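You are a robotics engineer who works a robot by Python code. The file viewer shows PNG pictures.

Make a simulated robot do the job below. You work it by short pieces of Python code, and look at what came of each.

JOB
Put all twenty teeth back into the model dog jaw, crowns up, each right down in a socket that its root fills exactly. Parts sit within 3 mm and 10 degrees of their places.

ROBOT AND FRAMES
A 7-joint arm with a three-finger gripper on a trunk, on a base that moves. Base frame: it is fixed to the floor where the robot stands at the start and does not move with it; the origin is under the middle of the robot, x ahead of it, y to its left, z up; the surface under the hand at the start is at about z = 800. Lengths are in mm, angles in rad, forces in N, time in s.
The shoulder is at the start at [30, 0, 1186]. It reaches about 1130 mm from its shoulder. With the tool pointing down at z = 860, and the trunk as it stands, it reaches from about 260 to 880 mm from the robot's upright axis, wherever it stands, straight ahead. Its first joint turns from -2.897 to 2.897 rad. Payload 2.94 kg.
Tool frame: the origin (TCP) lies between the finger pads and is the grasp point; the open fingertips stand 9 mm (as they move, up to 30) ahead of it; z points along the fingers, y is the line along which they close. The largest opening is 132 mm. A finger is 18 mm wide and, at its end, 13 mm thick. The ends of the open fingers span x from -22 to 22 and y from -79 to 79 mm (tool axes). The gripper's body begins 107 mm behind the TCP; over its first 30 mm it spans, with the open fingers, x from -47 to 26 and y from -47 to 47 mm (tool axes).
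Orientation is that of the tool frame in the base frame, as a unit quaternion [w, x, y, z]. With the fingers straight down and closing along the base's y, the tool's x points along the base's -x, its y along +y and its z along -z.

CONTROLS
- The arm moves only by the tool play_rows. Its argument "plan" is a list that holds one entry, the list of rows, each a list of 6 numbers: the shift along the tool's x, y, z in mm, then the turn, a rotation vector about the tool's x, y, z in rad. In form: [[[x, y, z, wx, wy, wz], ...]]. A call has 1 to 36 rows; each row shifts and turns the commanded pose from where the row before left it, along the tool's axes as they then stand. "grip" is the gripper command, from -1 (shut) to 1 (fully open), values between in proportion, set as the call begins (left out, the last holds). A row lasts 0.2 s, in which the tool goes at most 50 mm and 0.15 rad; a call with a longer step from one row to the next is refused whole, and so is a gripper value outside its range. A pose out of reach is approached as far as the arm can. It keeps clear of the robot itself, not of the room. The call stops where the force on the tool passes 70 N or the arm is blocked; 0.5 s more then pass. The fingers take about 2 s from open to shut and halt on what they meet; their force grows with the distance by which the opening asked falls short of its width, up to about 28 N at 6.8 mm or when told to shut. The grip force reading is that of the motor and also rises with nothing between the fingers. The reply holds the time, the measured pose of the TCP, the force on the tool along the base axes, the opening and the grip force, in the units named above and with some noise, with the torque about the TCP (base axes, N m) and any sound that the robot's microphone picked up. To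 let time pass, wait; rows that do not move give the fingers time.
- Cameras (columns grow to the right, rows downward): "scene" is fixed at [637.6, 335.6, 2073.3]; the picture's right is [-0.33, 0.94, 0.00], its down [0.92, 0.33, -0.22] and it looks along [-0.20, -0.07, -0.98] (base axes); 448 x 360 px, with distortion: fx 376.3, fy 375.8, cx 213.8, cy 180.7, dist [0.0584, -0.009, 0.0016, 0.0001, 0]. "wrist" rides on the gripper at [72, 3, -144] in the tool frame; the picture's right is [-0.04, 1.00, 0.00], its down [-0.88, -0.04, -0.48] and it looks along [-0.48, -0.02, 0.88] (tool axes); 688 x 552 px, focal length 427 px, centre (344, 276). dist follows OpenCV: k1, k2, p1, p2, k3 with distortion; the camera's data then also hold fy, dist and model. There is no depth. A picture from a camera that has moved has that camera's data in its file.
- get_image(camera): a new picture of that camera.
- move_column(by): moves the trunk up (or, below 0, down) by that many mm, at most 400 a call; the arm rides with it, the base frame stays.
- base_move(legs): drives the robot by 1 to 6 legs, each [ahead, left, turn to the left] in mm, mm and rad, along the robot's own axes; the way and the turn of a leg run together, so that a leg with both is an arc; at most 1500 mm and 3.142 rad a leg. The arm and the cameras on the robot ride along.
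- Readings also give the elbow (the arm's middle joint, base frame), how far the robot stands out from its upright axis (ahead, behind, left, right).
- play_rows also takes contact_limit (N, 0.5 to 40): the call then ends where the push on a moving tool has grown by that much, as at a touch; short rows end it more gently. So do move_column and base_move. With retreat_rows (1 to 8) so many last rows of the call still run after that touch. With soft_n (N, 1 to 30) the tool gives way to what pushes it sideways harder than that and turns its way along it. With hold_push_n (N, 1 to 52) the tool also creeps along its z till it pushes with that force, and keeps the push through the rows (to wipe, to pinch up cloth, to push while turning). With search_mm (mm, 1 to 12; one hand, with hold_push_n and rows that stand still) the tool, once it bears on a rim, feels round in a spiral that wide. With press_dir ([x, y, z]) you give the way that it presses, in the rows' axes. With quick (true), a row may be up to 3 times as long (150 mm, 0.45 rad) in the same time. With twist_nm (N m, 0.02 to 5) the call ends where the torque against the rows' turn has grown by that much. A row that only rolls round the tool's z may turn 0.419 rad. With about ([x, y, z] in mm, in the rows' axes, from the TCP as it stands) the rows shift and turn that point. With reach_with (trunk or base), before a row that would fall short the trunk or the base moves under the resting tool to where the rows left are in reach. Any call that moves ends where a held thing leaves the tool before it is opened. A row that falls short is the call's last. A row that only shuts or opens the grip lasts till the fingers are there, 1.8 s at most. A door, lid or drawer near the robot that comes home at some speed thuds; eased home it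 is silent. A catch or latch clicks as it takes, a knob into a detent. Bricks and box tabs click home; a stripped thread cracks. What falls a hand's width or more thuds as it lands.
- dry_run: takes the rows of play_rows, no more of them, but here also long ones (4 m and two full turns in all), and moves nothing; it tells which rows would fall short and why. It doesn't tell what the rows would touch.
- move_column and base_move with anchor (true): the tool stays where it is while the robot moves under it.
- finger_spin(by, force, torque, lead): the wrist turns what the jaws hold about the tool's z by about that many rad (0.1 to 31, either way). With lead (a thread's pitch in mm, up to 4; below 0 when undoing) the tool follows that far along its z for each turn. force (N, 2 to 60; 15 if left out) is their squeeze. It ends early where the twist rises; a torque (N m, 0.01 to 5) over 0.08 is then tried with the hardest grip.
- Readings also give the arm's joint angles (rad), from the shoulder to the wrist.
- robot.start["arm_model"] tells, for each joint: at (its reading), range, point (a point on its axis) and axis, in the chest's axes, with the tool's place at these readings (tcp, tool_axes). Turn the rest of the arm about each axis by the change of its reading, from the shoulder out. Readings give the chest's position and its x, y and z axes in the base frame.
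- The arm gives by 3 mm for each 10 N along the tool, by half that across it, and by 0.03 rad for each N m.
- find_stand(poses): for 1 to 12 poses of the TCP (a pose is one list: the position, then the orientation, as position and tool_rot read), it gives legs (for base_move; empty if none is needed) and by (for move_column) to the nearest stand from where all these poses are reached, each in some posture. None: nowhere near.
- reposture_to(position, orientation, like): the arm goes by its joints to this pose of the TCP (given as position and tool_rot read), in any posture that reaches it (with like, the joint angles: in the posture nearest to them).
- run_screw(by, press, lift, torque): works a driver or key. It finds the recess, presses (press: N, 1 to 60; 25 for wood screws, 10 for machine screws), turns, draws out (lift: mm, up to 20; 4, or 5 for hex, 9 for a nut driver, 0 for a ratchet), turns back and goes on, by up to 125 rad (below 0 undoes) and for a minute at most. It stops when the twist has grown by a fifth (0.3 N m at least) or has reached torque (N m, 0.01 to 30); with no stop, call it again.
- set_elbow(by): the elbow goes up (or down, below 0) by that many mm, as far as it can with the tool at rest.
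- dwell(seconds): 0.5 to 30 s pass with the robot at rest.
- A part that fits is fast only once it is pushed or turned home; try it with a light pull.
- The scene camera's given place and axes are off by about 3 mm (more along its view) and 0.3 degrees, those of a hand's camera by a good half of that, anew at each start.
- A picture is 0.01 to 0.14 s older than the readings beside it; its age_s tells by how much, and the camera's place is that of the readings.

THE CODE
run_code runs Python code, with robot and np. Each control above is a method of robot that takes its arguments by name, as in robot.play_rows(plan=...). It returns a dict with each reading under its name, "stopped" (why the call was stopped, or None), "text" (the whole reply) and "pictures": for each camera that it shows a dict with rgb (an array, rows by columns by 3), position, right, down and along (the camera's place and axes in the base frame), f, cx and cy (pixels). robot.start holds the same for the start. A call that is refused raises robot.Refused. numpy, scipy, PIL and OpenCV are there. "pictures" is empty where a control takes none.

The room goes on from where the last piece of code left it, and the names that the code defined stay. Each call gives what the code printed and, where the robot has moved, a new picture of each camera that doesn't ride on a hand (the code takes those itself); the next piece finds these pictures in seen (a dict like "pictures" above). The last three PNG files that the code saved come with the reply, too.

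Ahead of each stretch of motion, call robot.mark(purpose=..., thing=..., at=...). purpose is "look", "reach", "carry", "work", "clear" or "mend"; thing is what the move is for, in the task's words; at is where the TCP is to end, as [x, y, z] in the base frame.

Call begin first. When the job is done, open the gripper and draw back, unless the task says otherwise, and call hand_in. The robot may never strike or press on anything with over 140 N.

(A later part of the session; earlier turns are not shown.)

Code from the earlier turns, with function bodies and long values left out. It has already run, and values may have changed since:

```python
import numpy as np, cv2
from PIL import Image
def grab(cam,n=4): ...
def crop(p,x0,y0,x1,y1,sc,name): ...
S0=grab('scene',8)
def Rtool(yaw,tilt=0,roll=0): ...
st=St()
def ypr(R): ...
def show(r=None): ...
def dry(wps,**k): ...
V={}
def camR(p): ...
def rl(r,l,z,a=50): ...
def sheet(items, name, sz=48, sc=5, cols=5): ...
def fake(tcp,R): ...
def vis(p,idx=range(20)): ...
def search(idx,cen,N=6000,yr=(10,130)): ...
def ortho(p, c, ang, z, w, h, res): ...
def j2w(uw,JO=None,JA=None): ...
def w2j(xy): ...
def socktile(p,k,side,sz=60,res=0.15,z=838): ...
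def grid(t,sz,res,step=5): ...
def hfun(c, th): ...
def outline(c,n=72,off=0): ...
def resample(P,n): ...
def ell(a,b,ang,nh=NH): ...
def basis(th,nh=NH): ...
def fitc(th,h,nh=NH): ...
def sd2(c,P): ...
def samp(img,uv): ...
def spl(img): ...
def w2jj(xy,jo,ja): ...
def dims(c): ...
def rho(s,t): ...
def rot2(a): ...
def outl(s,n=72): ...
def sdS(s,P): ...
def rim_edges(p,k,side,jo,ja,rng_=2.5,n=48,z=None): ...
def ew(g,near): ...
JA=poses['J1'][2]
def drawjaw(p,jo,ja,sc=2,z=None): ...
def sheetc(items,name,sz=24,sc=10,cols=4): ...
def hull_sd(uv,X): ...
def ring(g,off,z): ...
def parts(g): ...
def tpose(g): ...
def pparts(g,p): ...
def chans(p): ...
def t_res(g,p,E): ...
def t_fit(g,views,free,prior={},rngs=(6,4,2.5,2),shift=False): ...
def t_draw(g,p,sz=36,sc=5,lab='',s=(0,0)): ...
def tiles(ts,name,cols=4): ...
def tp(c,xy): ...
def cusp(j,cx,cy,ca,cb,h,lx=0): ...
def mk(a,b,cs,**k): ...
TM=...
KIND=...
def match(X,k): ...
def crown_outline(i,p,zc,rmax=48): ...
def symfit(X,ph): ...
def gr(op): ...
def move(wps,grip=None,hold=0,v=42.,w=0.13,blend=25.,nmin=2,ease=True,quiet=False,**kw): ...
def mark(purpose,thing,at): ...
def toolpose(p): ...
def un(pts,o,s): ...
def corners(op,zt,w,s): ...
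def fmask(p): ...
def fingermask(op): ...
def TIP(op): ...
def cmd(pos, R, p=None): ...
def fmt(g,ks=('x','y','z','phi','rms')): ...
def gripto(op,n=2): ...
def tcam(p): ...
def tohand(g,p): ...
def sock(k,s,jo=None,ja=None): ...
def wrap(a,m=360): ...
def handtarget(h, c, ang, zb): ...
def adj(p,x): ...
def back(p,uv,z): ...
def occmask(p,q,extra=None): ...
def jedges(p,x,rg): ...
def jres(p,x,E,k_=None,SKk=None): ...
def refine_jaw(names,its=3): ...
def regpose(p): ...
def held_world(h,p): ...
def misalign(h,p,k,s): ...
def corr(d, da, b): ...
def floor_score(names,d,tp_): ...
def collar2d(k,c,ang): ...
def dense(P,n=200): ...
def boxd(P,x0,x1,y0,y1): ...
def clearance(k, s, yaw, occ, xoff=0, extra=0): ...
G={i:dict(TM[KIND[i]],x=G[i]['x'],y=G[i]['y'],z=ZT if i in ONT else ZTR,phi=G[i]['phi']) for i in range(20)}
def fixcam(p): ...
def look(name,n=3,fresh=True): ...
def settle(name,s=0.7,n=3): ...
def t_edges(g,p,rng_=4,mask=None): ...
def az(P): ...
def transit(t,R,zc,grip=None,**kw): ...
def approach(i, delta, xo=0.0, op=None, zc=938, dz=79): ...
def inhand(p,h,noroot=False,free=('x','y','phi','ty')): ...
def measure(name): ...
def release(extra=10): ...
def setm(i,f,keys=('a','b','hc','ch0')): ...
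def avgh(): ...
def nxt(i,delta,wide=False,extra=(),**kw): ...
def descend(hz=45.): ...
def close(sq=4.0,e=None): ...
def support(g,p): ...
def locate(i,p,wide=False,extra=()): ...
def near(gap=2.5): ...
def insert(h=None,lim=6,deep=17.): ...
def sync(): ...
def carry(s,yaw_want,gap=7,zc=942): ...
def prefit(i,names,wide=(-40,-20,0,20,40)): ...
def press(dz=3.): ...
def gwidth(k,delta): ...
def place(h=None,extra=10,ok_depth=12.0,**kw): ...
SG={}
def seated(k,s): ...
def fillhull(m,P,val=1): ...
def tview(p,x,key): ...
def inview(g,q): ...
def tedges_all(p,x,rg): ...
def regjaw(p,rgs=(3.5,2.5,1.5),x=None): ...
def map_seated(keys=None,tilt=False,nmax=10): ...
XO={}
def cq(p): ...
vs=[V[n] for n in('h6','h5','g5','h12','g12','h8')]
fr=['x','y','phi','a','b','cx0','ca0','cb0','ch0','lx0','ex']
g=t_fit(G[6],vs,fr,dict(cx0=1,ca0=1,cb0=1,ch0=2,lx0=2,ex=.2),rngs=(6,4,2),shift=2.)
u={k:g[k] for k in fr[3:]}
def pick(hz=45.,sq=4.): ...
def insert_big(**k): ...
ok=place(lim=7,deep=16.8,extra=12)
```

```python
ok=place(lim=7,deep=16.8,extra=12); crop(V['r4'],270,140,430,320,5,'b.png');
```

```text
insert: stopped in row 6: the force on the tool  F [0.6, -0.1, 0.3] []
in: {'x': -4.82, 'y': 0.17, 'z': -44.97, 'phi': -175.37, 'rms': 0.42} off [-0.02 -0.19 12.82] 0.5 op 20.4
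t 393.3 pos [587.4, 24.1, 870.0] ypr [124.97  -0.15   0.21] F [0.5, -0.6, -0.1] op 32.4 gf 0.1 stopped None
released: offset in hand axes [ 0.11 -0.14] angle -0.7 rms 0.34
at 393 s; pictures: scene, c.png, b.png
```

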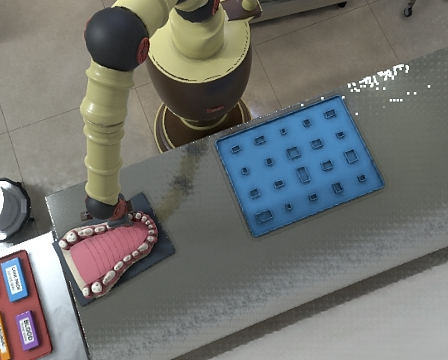

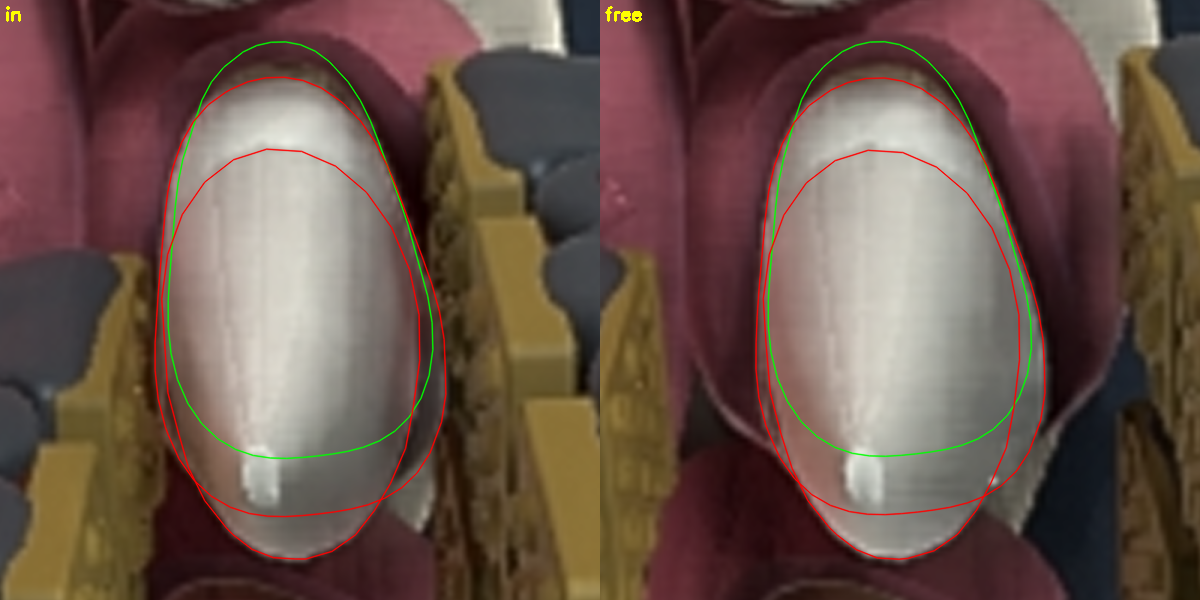

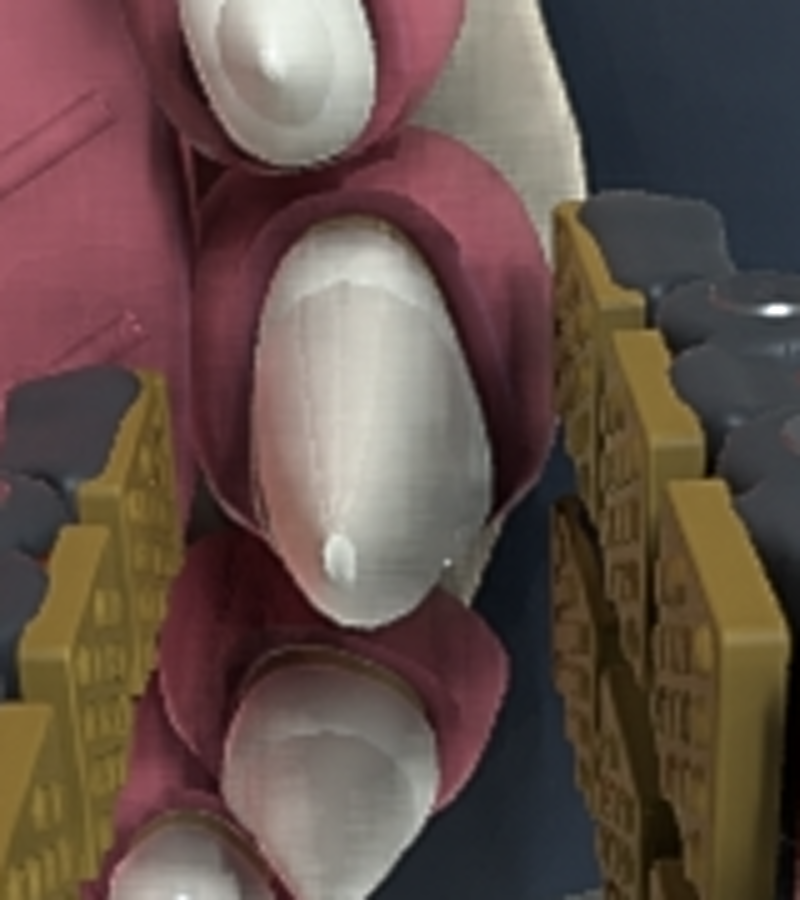

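```python
t=np.r_[j2w([0,55.]),1005.]; R=Rtool(JA+180); mark('clear','model dog jaw',t); sync()
move([(np.r_[st.p[:2],985],st.R),(t,R)],grip=1.0,blend=30,hold=2); p=settle('F1',1.0,6); show()
regjaw(p,(4,2.5,1.5)); print(p['jx'],p['jn'],p['jrms']); crop(p,140,0,550,450,3,'a.png')
for k in('P4',):
    SG['P4',-1].update({a:SG['P4',1][a] for a in ('ch0',)}); SG['P4',-1]['z']=824.9
SG['P3',-1]['ch0']=13.5
map_seated(nmax=8)
```

```text
t 395.5 pos [735.2, -30.9, 1005.6] ypr [139.4   -0.03   0.25] F [0.6, -0.4, 0.4] op 132.0 gf 0.1 stopped None
t 396.5 pos [735.9, -31.7, 1004.4] ypr [139.4    0.04   0.11] F [0.5, -0.1, -0.4] op 132.0 gf 0.1 stopped None
[-1.499 -1.187 -0.803 -0.027 -0.056  0.128] 639 0.15510050343236773
('P1', 1) 8 dxy [-0.32  0.07] z 824.91 ang -1.8 ch 7.0 tilt 0.0 0.0 rms 0.29
('P1', -1) 8 dxy [ 0.12 -0.19] z 824.89 ang -0.1 ch 6.8 tilt 0.0 0.0 rms 0.28
('P2', -1) 8 dxy [0.04 0.41] z 825.19 ang 0.5 ch 9.4 tilt 0.0 0.0 rms 0.38
('P2', 1) 8 dxy [-0.27 -0.09] z 824.88 ang 1.0 ch 10.1 tilt 0.0 0.0 rms 0.26
('P3', 1) 8 dxy [-0.03 -0.48] z 825.0 ang 0.2 ch 13.5 tilt 0.0 0.0 rms 0.31
('P3', -1) 8 dxy [ 0.09 -0.53] z 825.06 ang 0.8 ch 13.9 tilt 0.0 0.0 rms 0.38
('I1', 1) 8 dxy [-0.08 -0.27] z 824.79 ang 0.0 ch 9.3 tilt 0.0 0.0 rms 0.34
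('I1', -1) 8 dxy [-0.14 -0.21] z 824.86 ang 0.5 ch 9.4 tilt 0.0 0.0 rms 0.31
('I2', -1) 8 dxy [ 0.08 -0.06] z 824.75 ang 0.9 ch 12.5 tilt 0.0 0.0 rms 0.37
('I2', 1) 6 dxy [-0.22 -0.28] z 824.81 ang 1.2 ch 12.9 tilt 0.0 0.0 rms 0.31
('I3', 1) 6 dxy [-0.06  0.36] z 824.8 ang 0.9 ch 19.6 tilt 0.0 0.0 rms 0.4
('I3', -1) 6 dxy [-0.36  0.01] z 824.87 ang 0.5 ch 19.6 tilt 0.0 0.0 rms 0.46
('M2', 1) 6 dxy [-0.28 -0.07] z 824.97 ang -0.0 ch 4.0 tilt 0.0 0.0 rms 0.52
('M2', -1) 7 dxy [-0.06  0.28] z 824.78 ang -0.6 ch 4.0 tilt 0.0 0.0 rms 0.44
('P4', -1) 8 dxy [-0.    0.34] z 823.46 ang 0.6 ch 25.4 tilt 0.0 0.0 rms 0.64
('P4', 1) 7 dxy [-0.23  0.22] z 824.97 ang 0.3 ch 24.6 tilt 0.0 0.0 rms 0.37
('M1', -1) 2 dxy [ 0.4  -0.06] z 824.59 ang 0.2 ch 8.0 tilt 0.0 0.0 rms 0.43
('M1', 1) 2 dxy [-0.46  0.06] z 825.32 ang 0.2 ch 8.0 tilt 0.0 0.0 rms 0.59
('C', 1) 3 dxy [-0.42 -0.35] z 825.05 ang 0.2 ch 48.0 tilt 0.0 0.0 rms 0.49
('C', -1) 1 dxy [0.03 0.2 ] z 824.52 ang -0.6 ch 48.2 tilt 0.0 0.0 rms 0.33
at 397 s; pictures: scene, a.png
```

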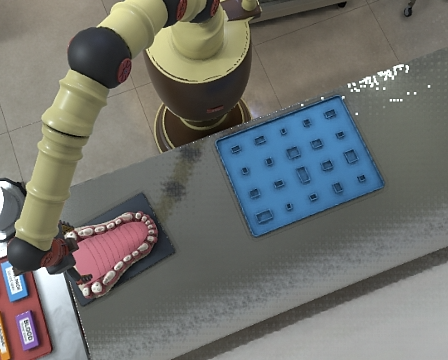

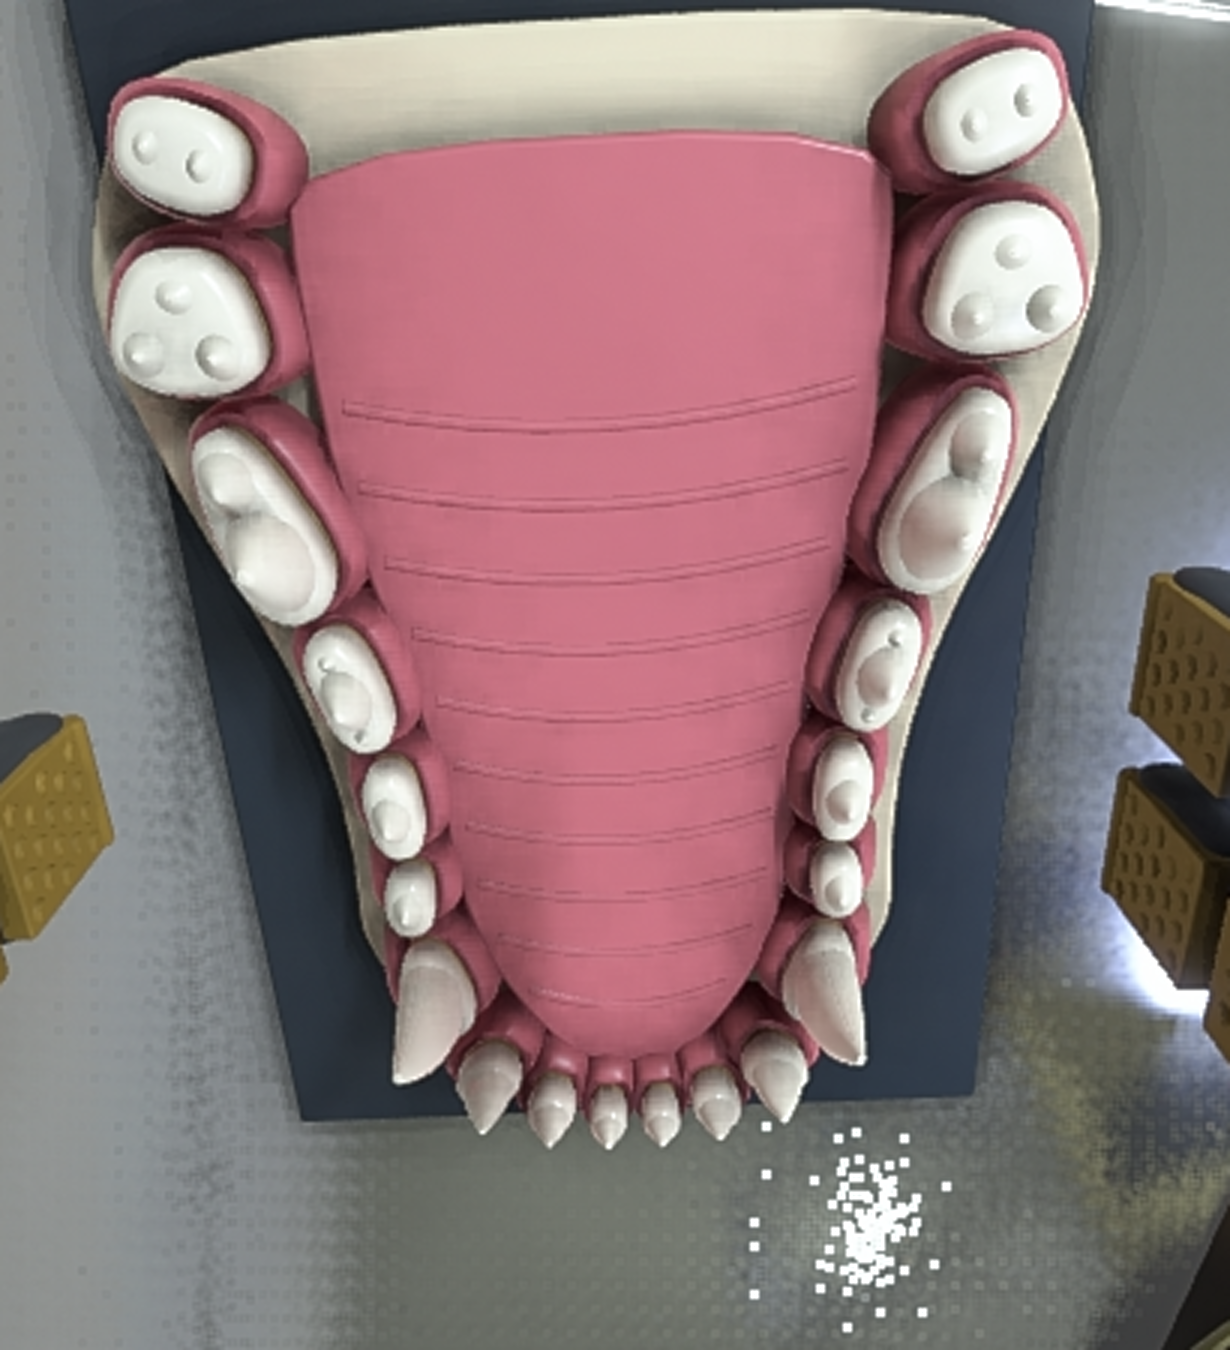

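```python
ts=[]
for key,names in((('P4',-1),('s5','r5','s6','F1')),(('P4',1),('s10','r10','s19','F1'))):
    for n in names:
        p=V[n]; ts.append(t_draw(dict(SG[key],z=824.9,ch0=24.5),adj(p,p['jx']),sz=60,sc=3,lab=f'{key} {n}'))
tiles(ts,'a.png',4)
S1=grab('scene',6); Image.fromarray(cv2.resize(np.clip(np.hstack([S0['rgb'],S1['rgb']]),0,255).astype(np.uint8),None,fx=1.7,fy=1.7,interpolation=cv2.INTER_CUBIC)).save('b.png')
print(max(np.linalg.norm(r['wrist_force']) for r in st.log if 'wrist_force' in r), set(k for r in st.log for k in r))
```

```text
7.410128204019145 {"joints allow a turn about the tool's z of", 'stands out', 't', 'joint angles', 'chest position', 'stopped in row 6', 'grasp_force', 'position', 'wrist_force', 'tool_rot', 'opening', 'stopped in row 7', 'stopped', 'elbow', 'arm_model', 'ft_torque', 'chest axes', 'robot x, y, heading', 'out of reach, approached as far as the arm can', 'mean force', 'trunk travel left (down, up)', 'stopped in row 8'}
at 397 s; pictures: a.png, b.png
```

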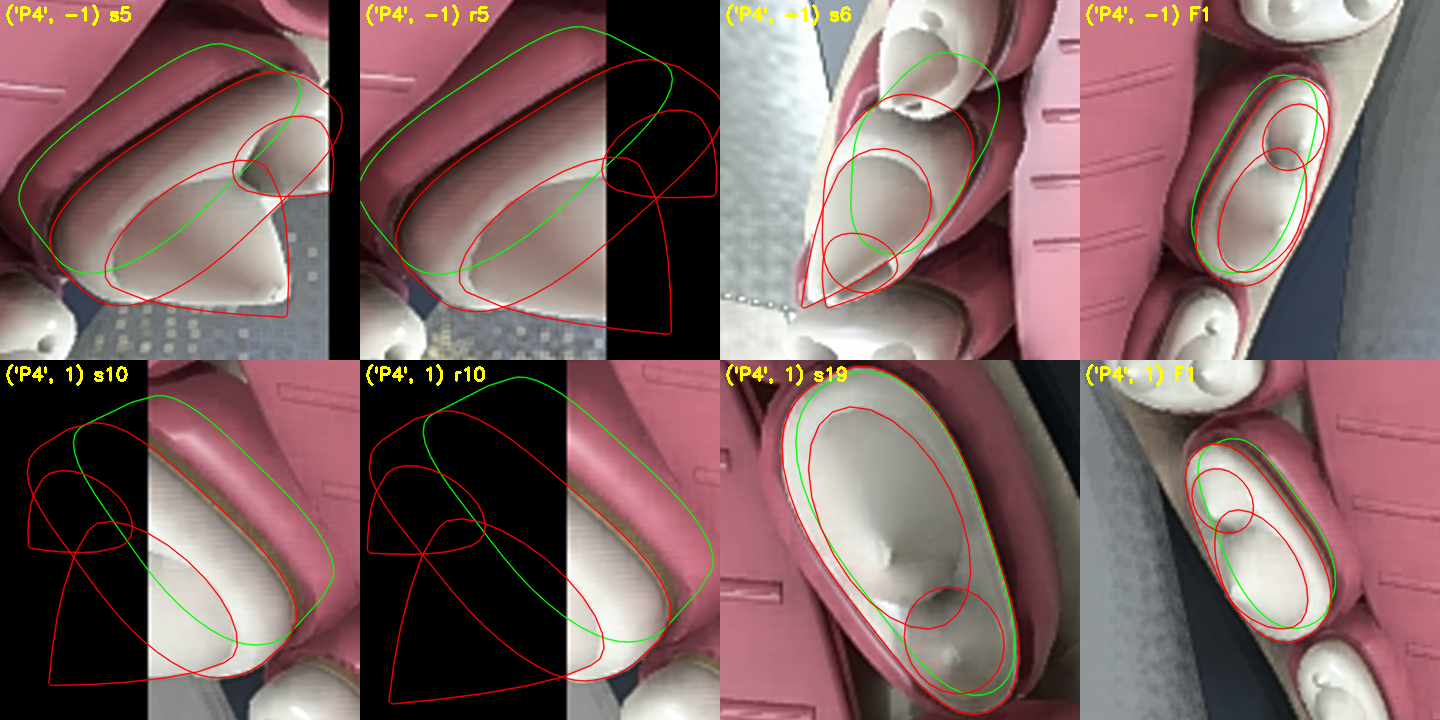

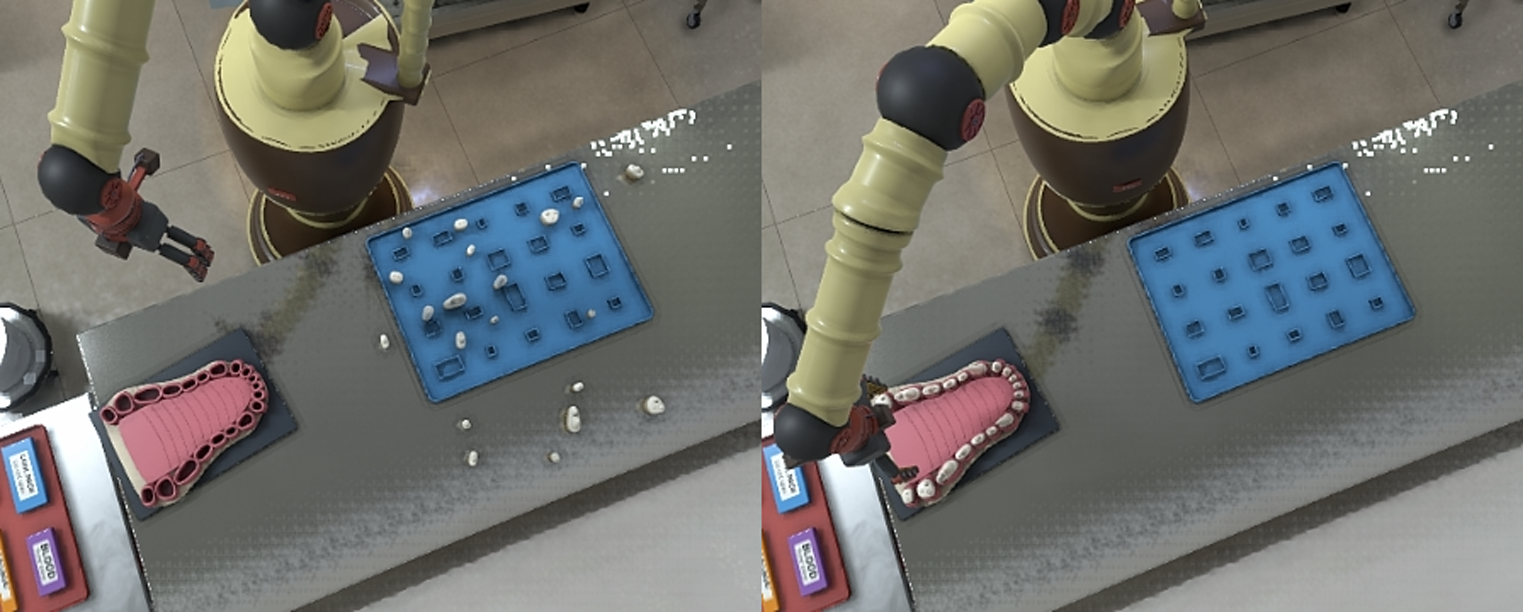

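Request:
hand_in()

```text
Handed in.
```

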